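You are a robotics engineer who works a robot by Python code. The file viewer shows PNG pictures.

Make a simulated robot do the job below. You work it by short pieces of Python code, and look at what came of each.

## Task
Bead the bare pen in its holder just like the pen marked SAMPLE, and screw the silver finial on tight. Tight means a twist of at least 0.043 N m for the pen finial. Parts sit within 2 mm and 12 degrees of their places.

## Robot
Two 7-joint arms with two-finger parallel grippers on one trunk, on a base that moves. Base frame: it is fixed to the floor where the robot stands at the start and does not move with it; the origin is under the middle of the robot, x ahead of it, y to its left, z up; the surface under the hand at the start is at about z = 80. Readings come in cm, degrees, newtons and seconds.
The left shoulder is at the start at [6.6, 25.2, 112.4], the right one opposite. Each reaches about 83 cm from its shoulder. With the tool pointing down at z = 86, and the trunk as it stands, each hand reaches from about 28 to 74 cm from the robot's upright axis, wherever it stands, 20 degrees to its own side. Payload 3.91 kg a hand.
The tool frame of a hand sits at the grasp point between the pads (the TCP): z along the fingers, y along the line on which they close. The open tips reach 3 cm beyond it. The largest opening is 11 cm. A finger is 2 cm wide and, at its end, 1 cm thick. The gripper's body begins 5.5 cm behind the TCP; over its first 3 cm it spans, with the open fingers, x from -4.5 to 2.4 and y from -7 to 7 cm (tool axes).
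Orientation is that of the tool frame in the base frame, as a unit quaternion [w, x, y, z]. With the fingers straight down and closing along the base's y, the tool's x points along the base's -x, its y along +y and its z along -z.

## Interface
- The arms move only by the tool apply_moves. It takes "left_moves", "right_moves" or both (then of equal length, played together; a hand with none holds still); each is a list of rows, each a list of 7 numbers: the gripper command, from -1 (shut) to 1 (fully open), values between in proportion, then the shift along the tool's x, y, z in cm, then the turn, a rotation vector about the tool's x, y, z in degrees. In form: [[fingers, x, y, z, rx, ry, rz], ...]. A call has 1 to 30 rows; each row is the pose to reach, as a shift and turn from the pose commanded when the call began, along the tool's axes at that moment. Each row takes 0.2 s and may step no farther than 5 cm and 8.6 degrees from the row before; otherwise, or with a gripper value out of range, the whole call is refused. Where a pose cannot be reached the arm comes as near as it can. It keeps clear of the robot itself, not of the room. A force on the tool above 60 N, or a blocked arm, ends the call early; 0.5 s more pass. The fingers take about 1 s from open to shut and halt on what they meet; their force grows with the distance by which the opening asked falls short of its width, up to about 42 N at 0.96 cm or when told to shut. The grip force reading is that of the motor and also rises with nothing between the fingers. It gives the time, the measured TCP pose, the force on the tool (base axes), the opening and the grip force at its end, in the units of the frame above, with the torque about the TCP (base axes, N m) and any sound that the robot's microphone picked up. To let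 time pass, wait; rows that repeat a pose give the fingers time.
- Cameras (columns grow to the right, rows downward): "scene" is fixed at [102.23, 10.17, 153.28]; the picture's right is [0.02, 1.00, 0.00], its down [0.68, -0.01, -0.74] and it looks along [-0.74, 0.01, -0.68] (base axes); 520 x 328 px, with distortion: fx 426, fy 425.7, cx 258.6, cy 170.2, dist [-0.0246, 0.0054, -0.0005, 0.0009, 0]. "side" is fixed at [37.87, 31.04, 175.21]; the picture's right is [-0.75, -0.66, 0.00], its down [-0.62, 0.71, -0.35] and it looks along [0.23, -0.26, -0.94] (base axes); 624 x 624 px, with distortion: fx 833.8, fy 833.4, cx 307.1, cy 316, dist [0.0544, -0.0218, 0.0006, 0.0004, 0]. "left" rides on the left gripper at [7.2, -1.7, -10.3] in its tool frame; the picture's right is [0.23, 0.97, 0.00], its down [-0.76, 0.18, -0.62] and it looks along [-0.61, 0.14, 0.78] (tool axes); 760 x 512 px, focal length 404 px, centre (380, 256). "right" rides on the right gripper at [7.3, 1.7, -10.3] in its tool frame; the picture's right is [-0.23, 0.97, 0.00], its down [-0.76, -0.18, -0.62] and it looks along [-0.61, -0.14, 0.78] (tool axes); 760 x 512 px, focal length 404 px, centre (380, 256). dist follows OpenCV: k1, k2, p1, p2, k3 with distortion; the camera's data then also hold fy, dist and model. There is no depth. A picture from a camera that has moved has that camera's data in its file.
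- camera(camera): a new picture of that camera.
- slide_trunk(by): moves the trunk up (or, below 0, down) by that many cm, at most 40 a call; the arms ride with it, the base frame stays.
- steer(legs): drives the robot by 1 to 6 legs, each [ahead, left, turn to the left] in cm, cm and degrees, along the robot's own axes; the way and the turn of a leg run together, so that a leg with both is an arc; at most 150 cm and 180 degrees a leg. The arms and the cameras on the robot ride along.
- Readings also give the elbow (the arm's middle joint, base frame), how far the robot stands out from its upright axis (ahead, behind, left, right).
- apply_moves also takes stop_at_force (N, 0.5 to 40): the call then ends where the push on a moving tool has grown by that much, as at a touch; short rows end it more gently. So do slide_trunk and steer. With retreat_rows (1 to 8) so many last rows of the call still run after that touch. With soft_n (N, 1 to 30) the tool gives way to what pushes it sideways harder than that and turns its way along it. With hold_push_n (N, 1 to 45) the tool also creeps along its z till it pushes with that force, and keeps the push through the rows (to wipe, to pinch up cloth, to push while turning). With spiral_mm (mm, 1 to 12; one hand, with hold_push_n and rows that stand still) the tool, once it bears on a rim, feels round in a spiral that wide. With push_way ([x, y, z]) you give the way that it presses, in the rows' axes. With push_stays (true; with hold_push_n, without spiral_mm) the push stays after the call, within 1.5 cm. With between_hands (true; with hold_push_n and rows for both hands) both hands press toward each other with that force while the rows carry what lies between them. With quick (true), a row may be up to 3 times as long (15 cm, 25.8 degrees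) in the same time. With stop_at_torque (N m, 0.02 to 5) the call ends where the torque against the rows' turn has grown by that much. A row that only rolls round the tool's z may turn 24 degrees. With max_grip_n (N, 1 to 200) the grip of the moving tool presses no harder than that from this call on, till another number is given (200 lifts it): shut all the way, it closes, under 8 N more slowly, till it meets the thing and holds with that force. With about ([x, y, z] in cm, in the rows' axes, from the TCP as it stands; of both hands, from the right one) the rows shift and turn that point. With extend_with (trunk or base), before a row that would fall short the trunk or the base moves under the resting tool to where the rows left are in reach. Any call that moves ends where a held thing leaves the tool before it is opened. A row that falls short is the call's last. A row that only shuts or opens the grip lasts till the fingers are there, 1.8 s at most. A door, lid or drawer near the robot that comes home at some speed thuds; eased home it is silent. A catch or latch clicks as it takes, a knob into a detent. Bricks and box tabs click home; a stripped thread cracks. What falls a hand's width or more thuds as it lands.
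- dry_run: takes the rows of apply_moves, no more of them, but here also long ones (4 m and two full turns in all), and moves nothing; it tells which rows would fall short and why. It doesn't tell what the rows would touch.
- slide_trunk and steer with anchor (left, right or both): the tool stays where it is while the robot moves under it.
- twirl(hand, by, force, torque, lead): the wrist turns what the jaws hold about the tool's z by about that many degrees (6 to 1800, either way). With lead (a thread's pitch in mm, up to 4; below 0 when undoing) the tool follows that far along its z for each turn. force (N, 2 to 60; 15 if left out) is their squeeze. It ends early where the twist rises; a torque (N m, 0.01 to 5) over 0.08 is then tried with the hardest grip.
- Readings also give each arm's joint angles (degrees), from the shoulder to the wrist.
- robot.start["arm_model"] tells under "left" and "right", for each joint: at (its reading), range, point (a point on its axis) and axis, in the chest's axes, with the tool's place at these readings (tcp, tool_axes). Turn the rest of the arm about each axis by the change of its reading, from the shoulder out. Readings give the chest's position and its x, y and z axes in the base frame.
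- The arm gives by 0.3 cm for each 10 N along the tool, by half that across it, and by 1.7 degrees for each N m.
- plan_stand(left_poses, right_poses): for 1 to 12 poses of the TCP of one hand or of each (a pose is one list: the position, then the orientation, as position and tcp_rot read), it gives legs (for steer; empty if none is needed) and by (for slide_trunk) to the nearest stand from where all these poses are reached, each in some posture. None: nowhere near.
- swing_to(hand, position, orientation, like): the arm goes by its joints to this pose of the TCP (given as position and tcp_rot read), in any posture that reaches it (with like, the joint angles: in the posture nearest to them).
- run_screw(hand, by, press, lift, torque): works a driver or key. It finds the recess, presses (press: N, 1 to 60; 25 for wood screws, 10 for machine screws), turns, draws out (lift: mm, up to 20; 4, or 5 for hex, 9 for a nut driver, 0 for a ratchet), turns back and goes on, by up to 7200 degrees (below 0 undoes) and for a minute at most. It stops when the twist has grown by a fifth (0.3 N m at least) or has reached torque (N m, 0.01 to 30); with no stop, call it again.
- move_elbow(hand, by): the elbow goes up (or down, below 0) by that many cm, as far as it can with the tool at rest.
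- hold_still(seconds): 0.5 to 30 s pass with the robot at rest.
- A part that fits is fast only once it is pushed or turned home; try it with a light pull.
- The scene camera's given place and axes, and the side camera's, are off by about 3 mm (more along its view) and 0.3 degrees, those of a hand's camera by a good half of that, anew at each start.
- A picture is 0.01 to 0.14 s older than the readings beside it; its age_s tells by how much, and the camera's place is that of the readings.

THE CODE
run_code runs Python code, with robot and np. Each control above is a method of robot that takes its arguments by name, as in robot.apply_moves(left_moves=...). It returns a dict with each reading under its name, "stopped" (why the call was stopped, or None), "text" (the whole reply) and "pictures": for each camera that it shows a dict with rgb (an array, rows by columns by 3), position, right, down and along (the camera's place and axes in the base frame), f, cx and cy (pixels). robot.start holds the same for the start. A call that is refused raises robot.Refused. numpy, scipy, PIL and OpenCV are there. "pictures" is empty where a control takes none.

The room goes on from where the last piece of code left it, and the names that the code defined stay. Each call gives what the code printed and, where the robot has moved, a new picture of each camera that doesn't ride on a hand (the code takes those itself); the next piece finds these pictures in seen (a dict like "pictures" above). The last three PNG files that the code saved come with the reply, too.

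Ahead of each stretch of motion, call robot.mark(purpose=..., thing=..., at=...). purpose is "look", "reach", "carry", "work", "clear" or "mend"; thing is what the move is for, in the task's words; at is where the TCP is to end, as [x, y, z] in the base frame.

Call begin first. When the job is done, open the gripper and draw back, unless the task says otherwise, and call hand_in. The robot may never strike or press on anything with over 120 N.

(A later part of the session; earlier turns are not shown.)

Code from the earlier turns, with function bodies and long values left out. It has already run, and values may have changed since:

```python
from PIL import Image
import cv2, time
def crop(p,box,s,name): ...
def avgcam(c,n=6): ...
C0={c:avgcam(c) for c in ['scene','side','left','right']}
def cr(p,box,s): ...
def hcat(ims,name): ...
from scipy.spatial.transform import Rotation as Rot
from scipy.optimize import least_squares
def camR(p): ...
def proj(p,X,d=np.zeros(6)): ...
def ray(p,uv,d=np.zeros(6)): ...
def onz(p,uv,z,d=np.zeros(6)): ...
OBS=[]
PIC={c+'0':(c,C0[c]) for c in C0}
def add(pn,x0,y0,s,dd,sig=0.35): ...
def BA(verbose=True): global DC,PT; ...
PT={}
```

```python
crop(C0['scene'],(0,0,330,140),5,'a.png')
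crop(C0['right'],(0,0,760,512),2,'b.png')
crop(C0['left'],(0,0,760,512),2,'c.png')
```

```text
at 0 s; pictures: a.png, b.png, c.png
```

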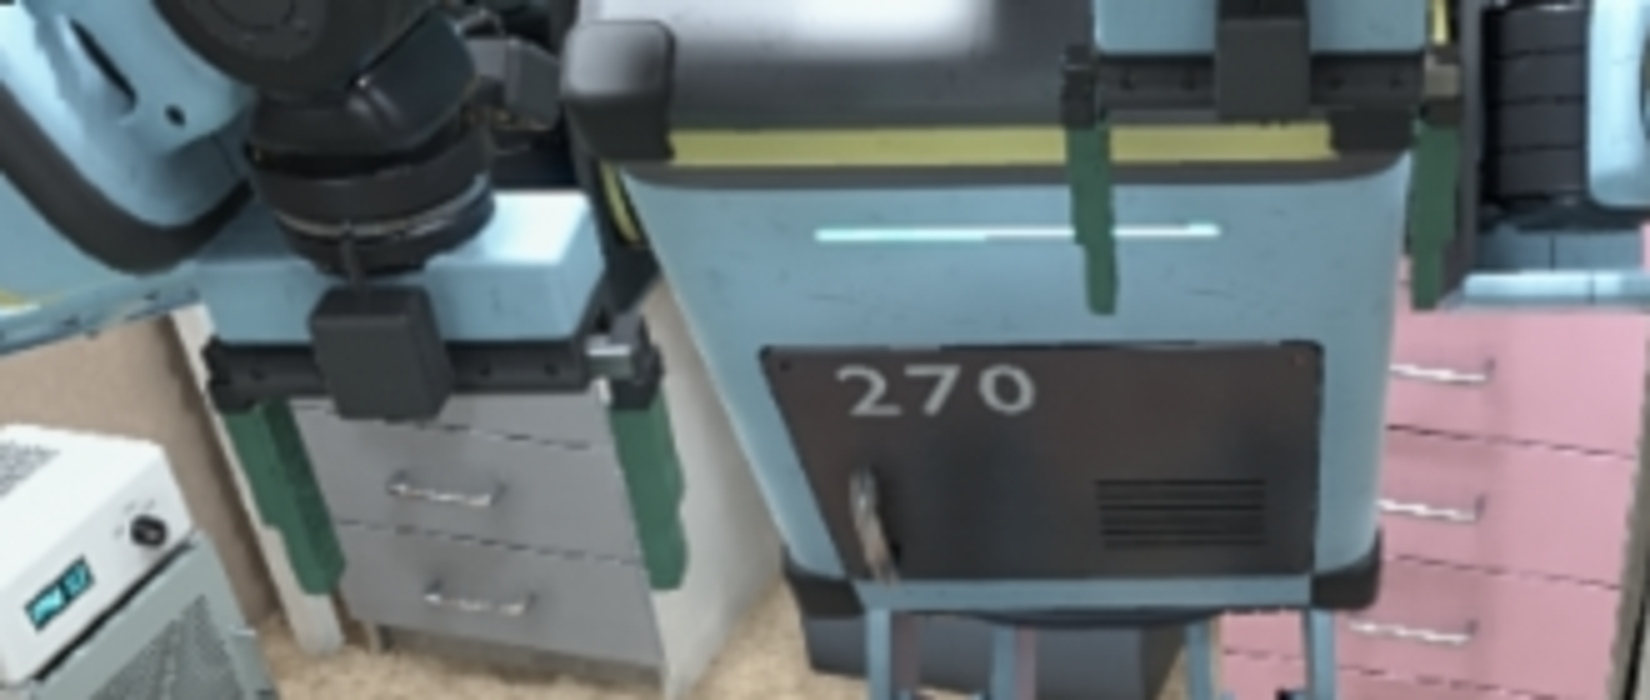

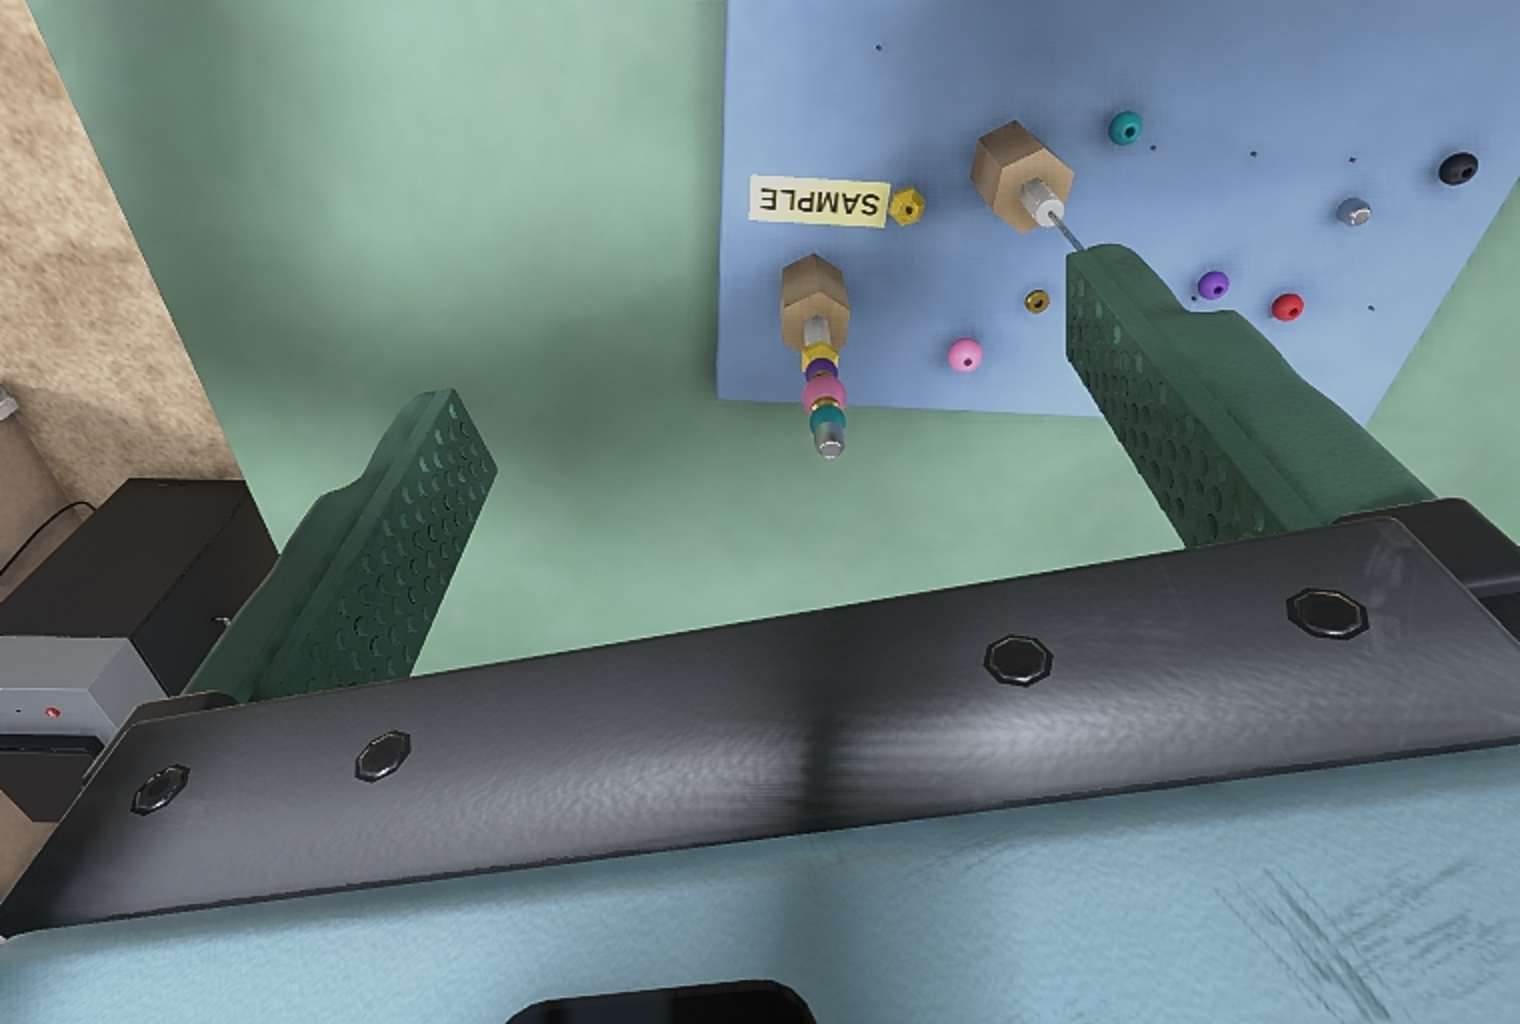

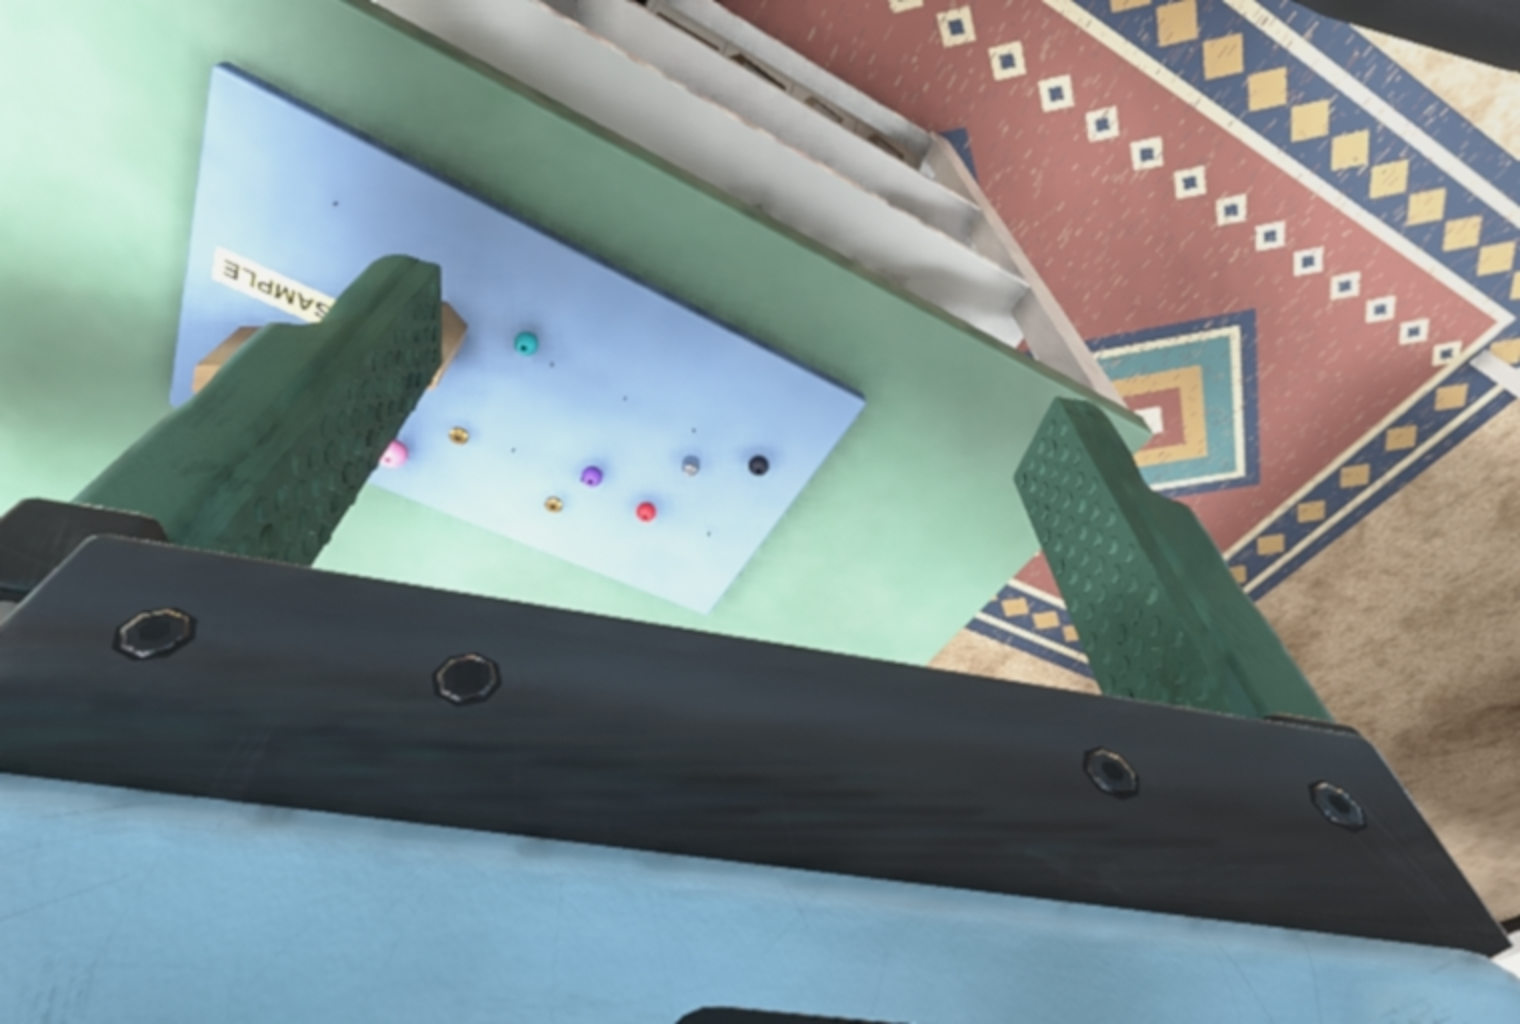

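```python
def Rq(q): return Rot.from_quat([q[1],q[2],q[3],q[0]]).as_matrix()
S=robot.start
def pose(r,h): return np.array(r[h+'_position'],float),Rq(r[h+'_tcp_rot'])
for h in ['left','right']:
    p,R=pose(S,h); print(h,repr(S[h+'_position']),repr(S[h+'_tcp_rot']))
    print(R.T@(C0[h]['position']-p)); print((R.T@camR(C0[h])).T)
def toolray(h,pic,r,uv,d):
    p,R=pose(r,h); o,v=ray(pic,uv,d); return R.T@(o-p),R.T@v
def onax(o,v,ax,val): return o+v*(val-o[ax])/v[ax]
for d in [np.zeros(6),DC['right']]:
  for uv,y in [((1067,256),5.5),((1067,358),5.5),((453,389),-5.5),((497,470),-5.5),((1186,547),5.5),((1285,531),5.5),((411,677),-5.5),((253,700),-5.5)]:
    print(uv,onax(*toolray('right',C0['right'],S,np.array(uv)/2,d),1,y))
for uv,y in [((441,266),-5.5),((441,362),-5.5),((1059,397),5.5),((1014,477),5.5)]:
    print(uv,onax(*toolray('left',C0['left'],S,np.array(uv)/2,np.zeros(6)),1,y))
p,R=pose(S,'right')
im=np.array(cr(C0['scene'],(0,0,160,130),9))
def box(im,pic,d,p,R,lo,hi,x0,y0,s,col):
    import itertools
    c=np.array(list(itertools.product(*zip(lo,hi))))
    uv=(proj(pic,c@R.T+p,d)-[x0,y0])*s
    for i in range(8):
        for b in (1,2,4):
            if not i&b: cv2.line(im,tuple(uv[i].astype(int)),tuple(uv[i|b].astype(int)),col,1)
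box(im,C0['scene'],DC['scene'],p,R,(-3.25,-6.3,-12.0),(3.25,6.3,-8.5),0,0,9,(255,0,0))
box(im,C0['scene'],DC['scene'],p,R,(-1,5.5,-5.5),(1,6.5,3),0,0,9,(255,255,0))
box(im,C0['scene'],DC['scene'],p,R,(-4.5,-1.8,-11),(-2.4,1.8,-7),0,0,9,(0,255,0))
for z in (-13,-16):
  for a in np.arange(0,360,10):
    uv=proj(C0['scene'],p+R@[4.2*np.cos(np.radians(a)),4.2*np.sin(np.radians(a)),z],DC['scene'])*9
    cv2.circle(im,tuple(uv.astype(int)),2,(255,0,255),-1)
uv=proj(C0['scene'],C0['right']['position'],DC['scene'])*9; cv2.circle(im,tuple(uv.astype(int)),6,(255,128,0),-1)
Image.fromarray(im).save('a.png')
```

```text
left [28.1, 10.35, 117.24] [0.002, 0.0, 1.0, 0.0]
[  7.399  -1.75  -10.25 ]
[[ 0.229  0.974  0.002]
 [-0.762  0.18  -0.622]
 [-0.606  0.141  0.783]]
right [39.94, -16.54, 113.24] [0.0, 0.0, 1.0, 0.001]
[  7.33    1.661 -10.447]
[[-0.226  0.974  0.002]
 [-0.762 -0.176 -0.623]
 [-0.607 -0.142  0.782]]
(1067, 256) [1.221 5.5   2.829]
(1067, 358) [-0.713  5.5    2.802]
(453, 389) [ 1.366 -5.5    2.475]
(497, 470) [-0.514 -5.5    2.499]
(1186, 547) [-0.685  5.5   -2.461]
(1285, 531) [ 1.24   5.5   -4.379]
(411, 677) [-0.612 -5.5   -2.626]
(253, 700) [ 1.546 -5.5   -4.713]
(1067, 256) [0.824 5.5   3.278]
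(1067, 358) [-1.164  5.5    3.258]
(453, 389) [ 1.216 -5.5    2.417]
(497, 470) [-0.636 -5.5    2.434]
(1186, 547) [-1.125  5.5   -2.145]
(1285, 531) [ 0.854  5.5   -4.115]
(411, 677) [-0.73  -5.5   -2.619]
(253, 700) [ 1.397 -5.5   -4.673]
(441, 266) [ 1.567 -5.5    1.968]
(441, 362) [-0.11  -5.5    1.912]
(1059, 397) [1.108 5.5   3.049]
(1014, 477) [-0.869  5.5    3.133]
at 0 s; pictures: a.png
```

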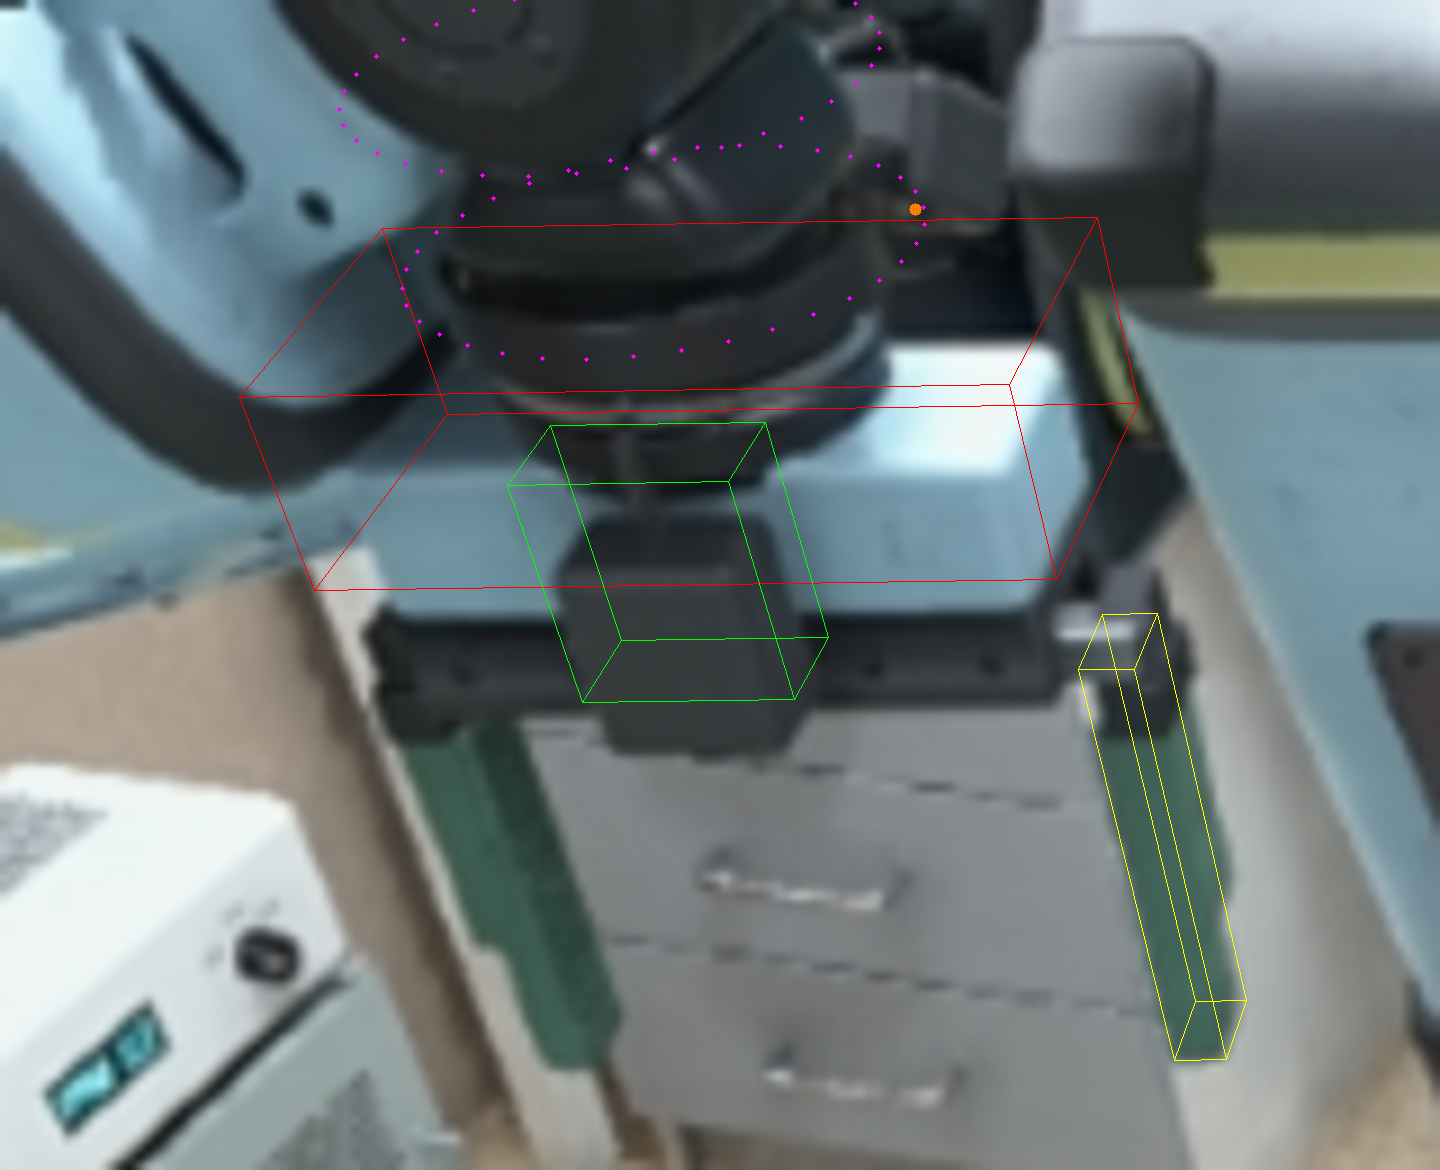

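```python
def ortho(pic,d,c,half,z,s=200):
    # top-down rectified view: image up = +x, image left = +y
    n=int(2*half*s); g=(np.arange(n)+.5)/s-half
    X=c[0]-g[:,None]+0*g[None,:]; Y=c[1]-g[None,:]+0*g[:,None]
    uv=proj(pic,np.stack([X.ravel(),Y.ravel(),np.full(n*n,z)],1),d).reshape(n,n,2).astype(np.float32)-.5
    return Image.fromarray(cv2.remap(pic['rgb'],uv[...,0],uv[...,1],cv2.INTER_CUBIC))
hcat([ortho(C0['right'],DC['right'],PT['ytop'],1.6,81.85),ortho(C0['side'],DC['side'],PT['ytop'],1.6,81.85)],'a.png')
RD=np.diag([-1.,1,-1])
def Rt(yaw,tilt=0):
    # yaw about base z; tilt>0: fingers point forward (body leans toward camera side)
    return Rot.from_euler('z',yaw,degrees=True).as_matrix()@Rot.from_euler('y',-tilt,degrees=True).as_matrix()@RD
def dbox(q,lo,hi):
    return np.linalg.norm(np.maximum(np.maximum(np.array(lo)-q,q-np.array(hi)),0),axis=1)
def obst(stack=89.1):
    o=[]
    for z in np.arange(81.2,97.2,0.4):
        o.append([50.98,-16.38,z,2.15 if z<87 else 1.0])
        if z<96.1:o.append([46.7,-5.68,z,2.15 if z<87 else 0.65 if z<89.2 else 1.0 if z<stack else 0.12])
    return np.array(o)
def clear(p,R,w,stack=89.1,O=None):
    O=obst(stack) if O is None else O
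    q=(O[:,:3]-p)@R; r=O[:,3]
    out=dict(body=(dbox(q,(-2.5,-5.8,-9.8),(2.5,5.8,-5.5))-r).min(),
      box=(dbox(q,(-4.6,-2,-11),(-2.4,2,-5.5))-r).min(),
      fing=min((dbox(q,(-1.2,w/2,-5.5),(1.2,w/2+1.6,3))-r).min(),(dbox(q,(-1.2,-w/2-1.6,-5.5),(1.2,-w/2,3))-r).min()),
      fl=(np.hypot(np.maximum(np.hypot(q[:,0],q[:,1])-3.6,0),np.maximum(q[:,2]+9.5,0))-r).min(),
      cam=(dbox(q,(2.4,-1.5,-14.5),(10.5,4.8,-8.6))-r).min())
    return out
b=np.array([47.6,-10.8,81.85])
for tilt in (0,10,15,20,25):
    print(tilt,[(yaw,round(min(clear(b-Rt(yaw,tilt)@[0.2,0,2.6],Rt(yaw,tilt),2.8).values()),1)) for yaw in range(-60,130,10)])
for n in ['purple','sp1','pink','sp2','teal','fin']:
    p=np.array([*PT[n][:2],84.3])
    print(n,[(yaw,round(min(clear(p,Rt(yaw),3.0,95).values()),1)) for yaw in range(-60,130,15)])
```

```text
0 [(-60, np.float64(-0.1)), (-50, np.float64(-0.1)), (-40, np.float64(-0.1)), (-30, np.float64(-0.1)), (-20, np.float64(-0.1)), (-10, np.float64(-0.1)), (0, np.float64(-0.3)), (10, np.float64(-0.7)), (20, np.float64(-0.4)), (30, np.float64(-0.3)), (40, np.float64(-0.4)), (50, np.float64(-0.6)), (60, np.float64(-0.2)), (70, np.float64(0.5)), (80, np.float64(-0.0)), (90, np.float64(0.2)), (100, np.float64(-0.1)), (110, np.float64(-1.0)), (120, np.float64(-1.0))]
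10 [(-60, np.float64(-0.1)), (-50, np.float64(-0.1)), (-40, np.float64(-0.1)), (-30, np.float64(-0.4)), (-20, np.float64(-0.5)), (-10, np.float64(-0.3)), (0, np.float64(-0.1)), (10, np.float64(-0.1)), (20, np.float64(-0.4)), (30, np.float64(-0.3)), (40, np.float64(-0.4)), (50, np.float64(-0.6)), (60, np.float64(-1.0)), (70, np.float64(-1.0)), (80, np.float64(-0.5)), (90, np.float64(-0.0)), (100, np.float64(-0.3)), (110, np.float64(-1.0)), (120, np.float64(-1.0))]
15 [(-60, np.float64(-0.1)), (-50, np.float64(-0.3)), (-40, np.float64(-0.5)), (-30, np.float64(-0.8)), (-20, np.float64(-0.6)), (-10, np.float64(-0.3)), (0, np.float64(-0.1)), (10, np.float64(-0.1)), (20, np.float64(-0.0)), (30, np.float64(-0.3)), (40, np.float64(-0.4)), (50, np.float64(-0.6)), (60, np.float64(-1.0)), (70, np.float64(-1.0)), (80, np.float64(-1.0)), (90, np.float64(-0.8)), (100, np.float64(-1.0)), (110, np.float64(-1.0)), (120, np.float64(-1.0))]
20 [(-60, np.float64(-0.6)), (-50, np.float64(-0.6)), (-40, np.float64(-1.0)), (-30, np.float64(-1.1)), (-20, np.float64(-0.6)), (-10, np.float64(-0.3)), (0, np.float64(-0.1)), (10, np.float64(0.0)), (20, np.float64(-0.0)), (30, np.float64(-0.2)), (40, np.float64(-0.4)), (50, np.float64(-0.6)), (60, np.float64(-1.0)), (70, np.float64(-1.0)), (80, np.float64(-1.0)), (90, np.float64(-1.0)), (100, np.float64(-1.0)), (110, np.float64(-1.0)), (120, np.float64(-1.0))]
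25 [(-60, np.float64(-0.8)), (-50, np.float64(-1.2)), (-40, np.float64(-1.5)), (-30, np.float64(-1.2)), (-20, np.float64(-0.6)), (-10, np.float64(-0.3)), (0, np.float64(-0.0)), (10, np.float64(0.0)), (20, np.float64(-0.0)), (30, np.float64(-0.2)), (40, np.float64(-0.4)), (50, np.float64(-0.6)), (60, np.float64(-1.0)), (70, np.float64(-1.0)), (80, np.float64(-1.0)), (90, np.float64(-1.0)), (100, np.float64(-1.0)), (110, np.float64(-1.0)), (120, np.float64(-1.0))]
purple [(-60, np.float64(5.8)), (-45, np.float64(6.3)), (-30, np.float64(6.1)), (-15, np.float64(5.8)), (0, np.float64(6.3)), (15, np.float64(5.4)), (30, np.float64(3.0)), (45, np.float64(2.2)), (60, np.float64(2.0)), (75, np.float64(1.2)), (90, np.float64(3.0)), (105, np.float64(5.4)), (120, np.float64(5.8))]
sp1 [(-60, np.float64(0.7)), (-45, np.float64(1.2)), (-30, np.float64(2.5)), (-15, np.float64(0.8)), (0, np.float64(-1.0)), (15, np.float64(-1.0)), (30, np.float64(-1.0)), (45, np.float64(-1.0)), (60, np.float64(0.3)), (75, np.float64(0.6)), (90, np.float64(0.5)), (105, np.float64(0.7)), (120, np.float64(0.7))]
pink [(-60, np.float64(2.3)), (-45, np.float64(2.4)), (-30, np.float64(-0.1)), (-15, np.float64(-1.0)), (0, np.float64(-1.0)), (15, np.float64(-0.5)), (30, np.float64(1.5)), (45, np.float64(-0.9)), (60, np.float64(-1.0)), (75, np.float64(-1.0)), (90, np.float64(-0.2)), (105, np.float64(1.6)), (120, np.float64(2.3))]
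sp2 [(-60, np.float64(7.2)), (-45, np.float64(6.9)), (-30, np.float64(6.7)), (-15, np.float64(7.3)), (0, np.float64(5.8)), (15, np.float64(3.6)), (30, np.float64(3.2)), (45, np.float64(2.9)), (60, np.float64(2.2)), (75, np.float64(4.0)), (90, np.float64(6.5)), (105, np.float64(6.8)), (120, np.float64(7.2))]
teal [(-60, np.float64(-0.5)), (-45, np.float64(0.6)), (-30, np.float64(-0.4)), (-15, np.float64(-1.0)), (0, np.float64(-1.0)), (15, np.float64(-1.0)), (30, np.float64(-1.0)), (45, np.float64(0.1)), (60, np.float64(0.6)), (75, np.float64(-0.7)), (90, np.float64(-1.0)), (105, np.float64(-1.0)), (120, np.float64(-1.0))]
fin [(-60, np.float64(10.4)), (-45, np.float64(10.0)), (-30, np.float64(10.3)), (-15, np.float64(10.5)), (0, np.float64(10.1)), (15, np.float64(10.3)), (30, np.float64(9.6)), (45, np.float64(7.5)), (60, np.float64(6.5)), (75, np.float64(6.6)), (90, np.float64(5.7)), (105, np.float64(6.1)), (120, np.float64(8.2))]
at 0 s; pictures: a.png
```

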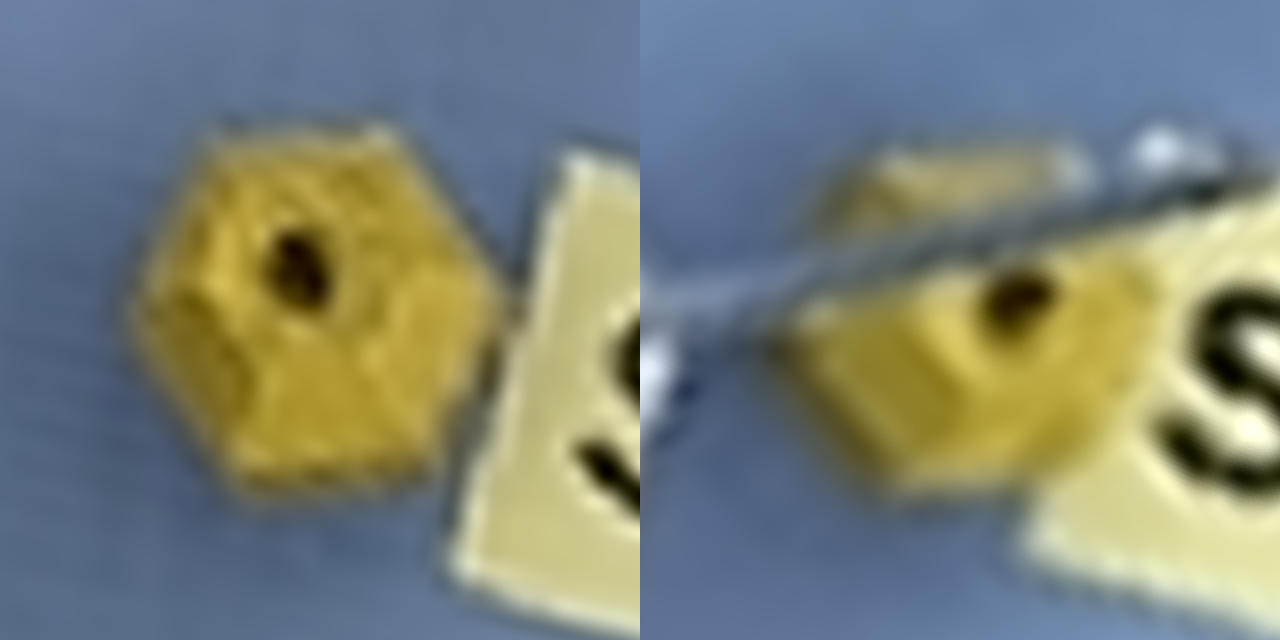

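```python
add('side0',430-540/11,270,11,dict(ha=(1046,490),hb=(966,640),hc=(788,652),hd=(687,507),he=(760,355)))
add('right0',360,30,4,dict(ha=(548,296),hb=(566,215),hc=(648,176),hd=(708,226),hf=(608,347)))
add('scene0',155,188,12,dict(hd=(358,500),hf=(200,612),ha=(138,548),hc=(293,445),he=(312,585)),0.6)
BA(False)
for k in 'abcdef': print(k,PT['h'+k],np.linalg.norm(PT['h'+k][:2]-PT['rodb'][:2]),np.degrees(np.arctan2(*(PT['h'+k]-PT['rodb'])[[1,0]])))
def obst(stack=89.1):
    o=[]
    for z in np.arange(81.2,97.2,0.4):
        for c,r,top in (((50.98,-16.38),1.9 if z<86.3 else 0.65 if z<89 else 1.0,97.2),((46.7,-5.68),1.9 if z<86.3 else 0.65 if z<89.2 else 1.0 if z<stack else 0.12,96.1)):
            if z<top:
                for a in np.arange(0,6.28,0.4): o.append([c[0]+r*np.cos(a),c[1]+r*np.sin(a),z,0])
    return np.array(o)
def clear(p,R,w,stack=89.1,O=None):
    O=obst(stack) if O is None else O
    q=(O[:,:3]-p)@R; qa=q.copy(); qa[:,1]=abs(qa[:,1])
    return dict(body=dbox(q,(-2.5,-5.8,-9.8),(2.5,5.8,-5.5)).min(),
      box=dbox(q,(-4.6,-2,-11),(-2.4,2,-5.5)).min(),
      fing=min(dbox(qa,(-1.1,w/2,-5.5),(1.1,w/2+1.5,0.3)).min(),dbox(qa,(-1,w/2,0),(1,w/2+1,3)).min()),
      fl=np.hypot(np.maximum(np.hypot(q[:,0],q[:,1])-3.6,0),np.maximum(q[:,2]+9.5,0)).min(),
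      cam=dbox(q,(2.4,-1.5,-14.5),(10.5,4.8,-8.6)).min())
O=obst()
def f1(d): return {k:round(float(v),1) for k,v in d.items()}
for yaw in (-25,20,35,95):
  for tilt in (-10,0,15,20,25,30):
    print(yaw,tilt,f1(clear(b-Rt(yaw,tilt)@[0.2,0,2.6],Rt(yaw,tilt),2.5,O=O)))
O=obst(95)
for n in ['teal','sp1','pink']:
  for tilt in (0,10,20):
    print(n,tilt,[(yaw,round(float(min(clear(np.array([*PT[n][:2],81.9])-Rt(yaw,tilt)@[0,0,2.5],Rt(yaw,tilt),2.6,O=O).values())),1)) for yaw in range(-90,91,10)])
```

```text
a [46.413 -7.365 86.322] 1.7279655517890908 -101.12490533616263
b [45.781 -6.359 83.876] 1.1860910998718348 -144.43864967018408
c [45.855 -4.593 84.299] 1.3972766933479508 129.5952426198334
d [46.952 -3.921 86.146] 1.760413077689518 83.2738217124066
e [48.404 -5.571 87.354] 1.6614706831982589 3.420842749162991
f [48.588 -6.102 86.094] 1.892592778988327 -13.212156527832043
-25 -10 {'body': 0.0, 'box': 0.6, 'fing': 1.1, 'fl': 0.0, 'cam': 0.0}
-25 0 {'body': 0.6, 'box': 0.8, 'fing': 0.7, 'fl': 1.6, 'cam': 0.0}
-25 15 {'body': 0.0, 'box': 2.3, 'fing': 0.0, 'fl': 0.5, 'cam': 1.9}
-25 20 {'body': 0.0, 'box': 2.3, 'fing': 0.0, 'fl': 0.7, 'cam': 2.8}
-25 25 {'body': 0.0, 'box': 2.1, 'fing': 0.0, 'fl': 1.0, 'cam': 3.6}
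-25 30 {'body': 0.0, 'box': 2.1, 'fing': 0.0, 'fl': 1.6, 'cam': 4.2}
20 -10 {'body': 0.0, 'box': 3.8, 'fing': 0.5, 'fl': 1.6, 'cam': 0.6}
20 0 {'body': 0.0, 'box': 3.1, 'fing': 0.5, 'fl': 1.4, 'cam': 3.0}
20 15 {'body': 0.0, 'box': 3.0, 'fing': 0.5, 'fl': 2.7, 'cam': 5.8}
20 20 {'body': 0.6, 'box': 3.0, 'fing': 0.5, 'fl': 3.4, 'cam': 6.7}
20 25 {'body': 1.3, 'box': 3.0, 'fing': 0.6, 'fl': 4.2, 'cam': 7.4}
20 30 {'body': 2.1, 'box': 3.1, 'fing': 0.7, 'fl': 5.1, 'cam': 7.9}
35 -10 {'body': 0.0, 'box': 2.7, 'fing': 0.1, 'fl': 1.0, 'cam': 1.8}
35 0 {'body': 0.0, 'box': 2.4, 'fing': 0.3, 'fl': 1.4, 'cam': 4.3}
35 15 {'body': 0.0, 'box': 2.6, 'fing': 0.7, 'fl': 2.4, 'cam': 5.8}
35 20 {'body': 0.0, 'box': 2.6, 'fing': 0.8, 'fl': 2.9, 'cam': 6.4}
35 25 {'body': 0.0, 'box': 2.9, 'fing': 0.8, 'fl': 3.4, 'cam': 7.1}
35 30 {'body': 0.5, 'box': 3.3, 'fing': 0.8, 'fl': 4.1, 'cam': 7.7}
95 -10 {'body': 0.2, 'box': 0.0, 'fing': 1.4, 'fl': 0.0, 'cam': 0.4}
95 0 {'body': 2.2, 'box': 0.3, 'fing': 2.1, 'fl': 1.3, 'cam': 0.4}
95 15 {'body': 0.0, 'box': 2.5, 'fing': 1.9, 'fl': 0.0, 'cam': 0.4}
95 20 {'body': 0.0, 'box': 2.8, 'fing': 1.3, 'fl': 0.0, 'cam': 0.4}
95 25 {'body': 0.0, 'box': 1.6, 'fing': 0.8, 'fl': 0.0, 'cam': 0.7}
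95 30 {'body': 0.0, 'box': 0.6, 'fing': 0.4, 'fl': 0.0, 'cam': 1.2}
teal 0 [(-90, 0.0), (-80, 0.0), (-70, 0.0), (-60, 0.0), (-50, 0.2), (-40, 0.3), (-30, 0.0), (-20, 0.0), (-10, 0.0), (0, 0.0), (10, 0.0), (20, 0.0), (30, 0.0), (40, 0.0), (50, 0.5), (60, 0.6), (70, 0.0), (80, 0.0), (90, 0.0)]
teal 10 [(-90, 1.3), (-80, 1.3), (-70, 1.1), (-60, 0.9), (-50, 0.8), (-40, 1.1), (-30, 1.0), (-20, 0.2), (-10, 0.0), (0, 0.0), (10, 0.0), (20, 0.0), (30, 0.0), (40, 0.0), (50, 0.0), (60, 0.0), (70, 0.0), (80, 0.0), (90, 0.0)]
teal 20 [(-90, 2.6), (-80, 2.5), (-70, 2.3), (-60, 1.9), (-50, 1.6), (-40, 1.3), (-30, 1.2), (-20, 1.0), (-10, 0.7), (0, 0.0), (10, 0.0), (20, 0.0), (30, 0.0), (40, 0.0), (50, 0.0), (60, 0.0), (70, 0.0), (80, 0.0), (90, 0.0)]
sp1 0 [(-90, 1.1), (-80, 1.2), (-70, 1.1), (-60, 0.7), (-50, 0.9), (-40, 1.7), (-30, 2.6), (-20, 1.4), (-10, 0.2), (0, 0.0), (10, 0.0), (20, 0.0), (30, 0.0), (40, 0.0), (50, 0.0), (60, 0.4), (70, 0.9), (80, 0.8), (90, 0.5)]
sp1 10 [(-90, 1.1), (-80, 1.2), (-70, 1.1), (-60, 0.7), (-50, 0.1), (-40, 0.0), (-30, 0.6), (-20, 1.4), (-10, 0.2), (0, 0.0), (10, 0.0), (20, 0.0), (30, 0.0), (40, 0.0), (50, 0.0), (60, 0.0), (70, 0.0), (80, 0.0), (90, 0.0)]
sp1 20 [(-90, 1.7), (-80, 1.2), (-70, 1.1), (-60, 0.7), (-50, 0.1), (-40, 0.0), (-30, 0.0), (-20, 0.0), (-10, 0.0), (0, 0.0), (10, 0.0), (20, 0.0), (30, 0.0), (40, 0.0), (50, 0.0), (60, 0.0), (70, 0.0), (80, 0.0), (90, 0.0)]
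pink 0 [(-90, 3.2), (-80, 3.1), (-70, 2.6), (-60, 2.3), (-50, 2.5), (-40, 1.7), (-30, 0.0), (-20, 0.0), (-10, 0.0), (0, 0.0), (10, 0.0), (20, 0.3), (30, 1.4), (40, 0.0), (50, 0.0), (60, 0.0), (70, 0.0), (80, 0.0), (90, 0.0)]
pink 10 [(-90, 3.1), (-80, 2.5), (-70, 2.0), (-60, 2.2), (-50, 2.8), (-40, 1.7), (-30, 0.0), (-20, 0.0), (-10, 0.0), (0, 0.0), (10, 0.0), (20, 0.3), (30, 1.4), (40, 0.0), (50, 0.0), (60, 0.0), (70, 0.0), (80, 0.0), (90, 0.0)]
pink 20 [(-90, 3.1), (-80, 2.5), (-70, 1.5), (-60, 0.7), (-50, 1.1), (-40, 1.6), (-30, 0.0), (-20, 0.0), (-10, 0.0), (0, 0.0), (10, 0.0), (20, 0.3), (30, 0.5), (40, 0.0), (50, 0.0), (60, 0.0), (70, 0.0), (80, 0.0), (90, 0.0)]
at 0 s; pictures: none, as the robot has not moved
```

```python
OBS[:]=[o for o in OBS if not(o[1][0]=='h' and len(o[1])==2)]
BA(False)
def addhex(pn,x0,y0,s,uvs,c=(46.7,-5.66),pre='h',z=86.2,a0=45,sig=0.4):
    for u,v in uvs:
        uv=np.array([x0+u/s,y0+v/s]); X=onz(PIC[pn][1],uv,z,DC[PIC[pn][0]])
        a=np.degrees(np.arctan2(X[1]-c[1],X[0]-c[0])); k=int(round((a-a0)/60))%6
        print(pn,X,round(a),k); OBS.append((pn,pre+str(k),uv,sig))
addhex('side0',430-540/11,270,11,[(1046,490),(966,640),(788,652),(687,507),(760,355)])
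addhex('right0',360,30,4,[(548,296),(566,215),(648,176),(708,226),(608,347)])
addhex('scene0',155,188,12,[(358,500),(200,612),(138,548),(293,445),(312,585)],sig=0.6)
BA()
from scipy.spatial.transform import Slerp
CMD={h:pose(S,h) for h in('left','right')}; W={'left':11.,'right':11.}
LAST=S; LOG=[]
def g(w): return float(np.clip(w/11*2-1,-1,1))
def row(h,p,R,w):
    p0,R0=CMD[h]
    return [g(w)]+[float(v) for v in R0.T@(p-p0)]+[float(v) for v in np.degrees(Rot.from_matrix(R0.T@R).as_rotvec())]
def dry(h,poses):
    r=robot.dry_run(**{h+'_moves':[row(h,np.array(p,float),R,3) for p,R in poses]}); print(r['text'])
RY=Rt(30,33); b=np.array([*PT['ytop'][:2],81.85]); pY=b-RY@[0.5,0,2.65]
dry('right',[(pY+[0,0,12],RY),(pY,RY),(pY+[0,0,16],RY),(pY+[-1,5,16],RY),(pY+[-1,5,8],RY)])
dry('right',[([46.7,-5.7,101],Rt(0)),([55.5,4.8,95],Rt(0)),([55.5,4.8,84.3],Rt(0))])
dry('right',[([46.7,-5.7,101],Rt(-30)),([54.5,-4.4,100],Rt(-30)),([54.5,-4.4,84.3],Rt(-30))])
dry('right',[([46.7,-5.7,101],Rt(-50)),([56.5,-8.5,100],Rt(-50)),([56.5,-8.5,84.3],Rt(-50))])
dry('right',[([46.7,-5.7,101],Rt(-50,15)),([46,0.3,100],Rt(-50,15)),([46,0.3,84.3],Rt(-50,15))])
dry('right',[([46.7,-5.7,101],Rt(0)),([53,11.3,95],Rt(0)),([53,11.3,84.3],Rt(0)),([59,2.3,84.3],Rt(0))])
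```

```text
side0 [45.34  -6.995 86.2  ] -136 3
side0 [44.956 -5.132 86.2  ] 163 2
side0 [46.25  -3.821 86.2  ] 104 1
side0 [48.014 -4.399 86.2  ] 44 0
side0 [48.487 -6.239 86.2  ] -18 5
right0 [47.049 -7.37  86.2  ] -78 4
right0 [45.354 -6.892 86.2  ] -138 3
right0 [44.937 -5.118 86.2  ] 163 2
right0 [46.307 -3.838 86.2  ] 102 1
right0 [48.547 -6.075 86.2  ] -13 5
scene0 [46.163 -3.819 86.2  ] 106 1
scene0 [48.518 -6.183 86.2  ] -16 5
scene0 [47.145 -7.403 86.2  ] -76 4
scene0 [44.932 -5.064 86.2  ] 161 2
scene0 [47.978 -4.388 86.2  ] 45 0
rms 0.35385609818594616
scene [-0.022 -0.212  0.128  0.179  0.036  0.03 ]
side [ 0.086  0.052 -0.218  0.047  0.033 -0.08 ]
left [ 0.078 -0.055  0.057  0.104  0.059  0.021]
right [-0.031  0.112  0.242 -0.056 -0.052  0.053]
black [51.946 15.853 81.92 ]
d1 [ 40.37  -11.13   81.354]
d2 [47.702  1.376 81.42 ]
d3 [49.122  6.217 81.364]
d4 [50.531 11.041 81.377]
d5 [54.976 -0.741 81.332]
d6 [59.209 13.748 81.381]
d7 [56.368  4.108 81.369]
fin [53.038 11.316 81.927]
h0 [48.01  -4.377 86.245]
h1 [46.278 -3.835 86.226]
h2 [44.942 -5.117 86.204]
h3 [45.314 -6.924 86.342]
h4 [47.071 -7.363 86.143]
h5 [48.474 -6.134 86.377]
l1 [ 46.583 -18.776  81.33 ]
l2 [ 44.497 -18.149  81.193]
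l3 [ 46.474 -11.395  81.264]
m1 [ 34.737 -16.679  81.065]
m2 [45.987 21.767 81.106]
m3 [ 56.674 -23.174  81.05 ]
pink [56.553 -8.556 82.173]
purple [55.531  4.796 81.911]
red [57.78   8.926 81.908]
rodb [46.7   -5.647 89.09 ]
rodt [46.728 -5.726 95.993]
sp1 [54.521 -4.362 81.505]
sp2 [58.993  2.331 81.525]
stop [ 50.987 -16.375  97.083]
teal [46.28  -0.19  81.916]
ytop [ 47.6   -10.795  82.49 ]
every row is in reach
every row is in reach
every row is in reach
every row is in reach
every row is in reach
every row is in reach
at 0 s; pictures: scene, side
```

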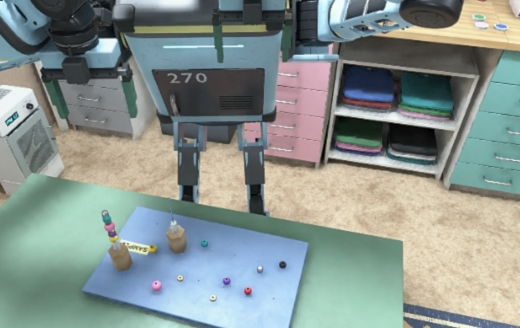

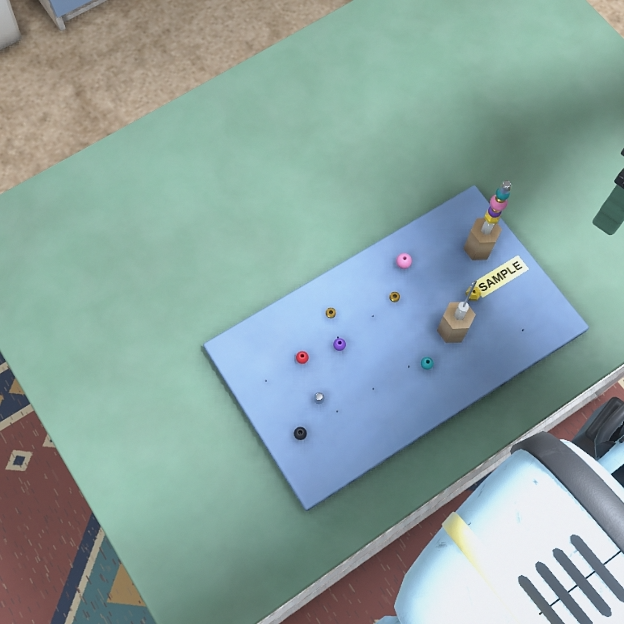

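```python
from scipy.ndimage import gaussian_filter1d
STACK=[89.1]
def plan(h,wps,v=14,wv=32,rnd=1.5,nmin=2):
    # wps: list of (p,R,w); smooth path with rounded corners, eased ends
    pts=[(CMD[h][0],CMD[h][1],W[h])]+[(np.array(p,float),R,w) for p,R,w in wps]
    T=[0]
    for a,b_ in zip(pts,pts[1:]):
        T.append(T[-1]+max(np.linalg.norm(b_[0]-a[0])/v,np.degrees(Rot.from_matrix(a[1].T@b_[1]).magnitude())/wv,1e-3))
    T=np.array(T); t=np.linspace(0,T[-1],600)
    X=np.stack([np.interp(t,T,[q[0][i] for q in pts]) for i in range(3)],1)
    if len(pts)>2 and rnd>0:
        sg=rnd/v/(t[1]-t[0]); Xp=np.vstack([2*X[0]-X[:0:-1],X,2*X[-1]-X[-2::-1]])
        X=gaussian_filter1d(Xp,sg,axis=0)[599:1199]
    sl=Slerp(T,Rot.from_matrix([q[1] for q in pts]))
    n=max(nmin,int(np.ceil(T[-1]/0.2))+ (2 if T[-1]>0.5 else 1))
    sp=np.minimum(1,np.minimum(np.arange(n)+1,np.arange(n)[::-1]+1)/3.); u=np.minimum(np.cumsum(sp)/sp.sum()*T[-1],T[-1])
    out=[(np.array([np.interp(x,t,X[:,i]) for i in range(3)]),sl(x).as_matrix(),np.interp(x,T,[q[2] for q in pts])) for x in u]
    out[-1]=pts[-1]
    return out
def chk(path):
    O=obst(STACK[0]); cs=[clear(p,R,w,O=O) for p,R,w in path]
    return f1({k:min(c[k] for c in cs) for k in cs[0]})
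def show(r,h='right'):
    p,R=pose(r,h)
    print('t',r['time_s'],'stop',r['stopped'],'pos',p,'err',p-CMD[h][0],'rerr',np.degrees(Rot.from_matrix(R@CMD[h][1].T).as_rotvec()),'F',r[h+'_contact_force'],'T',r[h+'_torque'],'w',r[h+'_gripper_width'],r[h+'_gripper_force'])
    for l in r['text'].split('\n'):
        if not l.startswith(('left_','right_','time_s','trunk','robot x','stands','chest')): print('  >',l)
def run(h,path,**kw):
    global LAST
    r=robot.apply_moves(**{h+'_moves':[row(h,*q) for q in path]},**kw)
    CMD[h]=(path[-1][0].copy(),path[-1][1].copy()); W[h]=path[-1][2]; LAST=r; LOG.append((CMD[h],r)); show(r,h); return r
def go(h,wps,v=14,wv=32,rnd=1.5,nmin=2,**kw): return run(h,plan(h,wps,v,wv,rnd,nmin),**kw)
RD_={}
def snap(name,h='right',n=4):
    p=avgcam(h,n); PIC[name]=(h,p); RD_[name]=(LAST,CMD.get(h))
    if h in CMD:
        q,R=pose(LAST,h); print('cam in tool',R.T@(p['position']-q),np.degrees(Rot.from_matrix(R.T@camR(p)).as_rotvec()))
    return p
fw=np.array([np.cos(np.radians(30)),np.sin(np.radians(30)),0])
p1=pY+[0,0,11]-2.5*fw
path=plan('right',[(p1,RY,2.6)]); print(len(path),chk(path))
robot.mark(purpose='reach',thing='yellow bead',at=[float(x) for x in pY])
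r=run('right',path); print(r['text']); print(r['pictures'].keys())
p=snap('y1'); crop(p,(0,0,760,400),2,'a.png')
q,R=pose(S,'right');print(np.degrees(Rot.from_matrix(R.T@camR(C0['right'])).as_rotvec()))
```

```text
9 {'body': 5.8, 'box': 7.0, 'fing': 3.1, 'fl': 10.3, 'cam': 11.4}
t 1.1 stop stopped in row 4 (left hand): the arm was blocked (arm near the robot's body); the commanded pose is now the measured one pos [ 40.51 -16.16 111.38] err [-4.038 -3.603 16.035] rerr [ -7.761  28.791 -26.319] F [-0.6, 0.1, 0.5] T [-0.01, 0.01, -0.01] w 7.42 0.0
  > right joints allow a turn about the tool's z of: [280.0, -70.0]
  > stops so far: 1
  > stopped in row 4 (left hand): the arm was blocked (arm near the robot's body); the commanded pose is now the measured one
time_s: 1.1
left_position: [28.11, 10.37, 117.23]
left_tcp_rot: [0.002, 0.0, 1.0, 0.0]
left_contact_force: [-0.5, 0.1, 0.8]
left_torque: [0.0, 0.0, -0.01]
left_gripper_width: 10.99
left_gripper_force: 0.0
left_joint angles: [148.1, 31.2, -70.9, 124.4, 131.6, -101.1, 102.0]
left_elbow: [32.14, 40.29, 128.4]
right_position: [40.51, -16.16, 111.38]
right_tcp_rot: [0.03, -0.025, 0.999, 0.007]
right_contact_force: [-0.6, 0.1, 0.5]
right_torque: [-0.01, 0.01, -0.01]
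right_gripper_width: 7.42
right_gripper_force: 0.0
right_joint angles: [128.3, 39.8, -68.4, 117.8, -72.0, 109.2, -100.6]
right_elbow: [32.96, -44.24, 118.53]
right joints allow a turn about the tool's z of: [280.0, -70.0]
trunk travel left (down, up): [-38.9, 12.6]
robot x, y, heading: [-0.21, 0.19, 0.2]
stands out: [44.7, 29.5, 47.0, 51.6]
chest position: [4.96, -0.0, 113.37]
chest axes: [[0.8839, -0.0001, -0.4676], [0.0, 1.0, -0.0001], [0.4676, 0.0001, 0.8839]]
stops so far: 1
stopped in row 4 (left hand): the arm was blocked (arm near the robot's body); the commanded pose is now the measured one
dict_keys([])
cam in tool [  7.345   1.639 -10.482] [-27.488 -34.413  98.802]
[-27.318 -34.572  98.676]
at 1 s; pictures: scene, side, a.png
```

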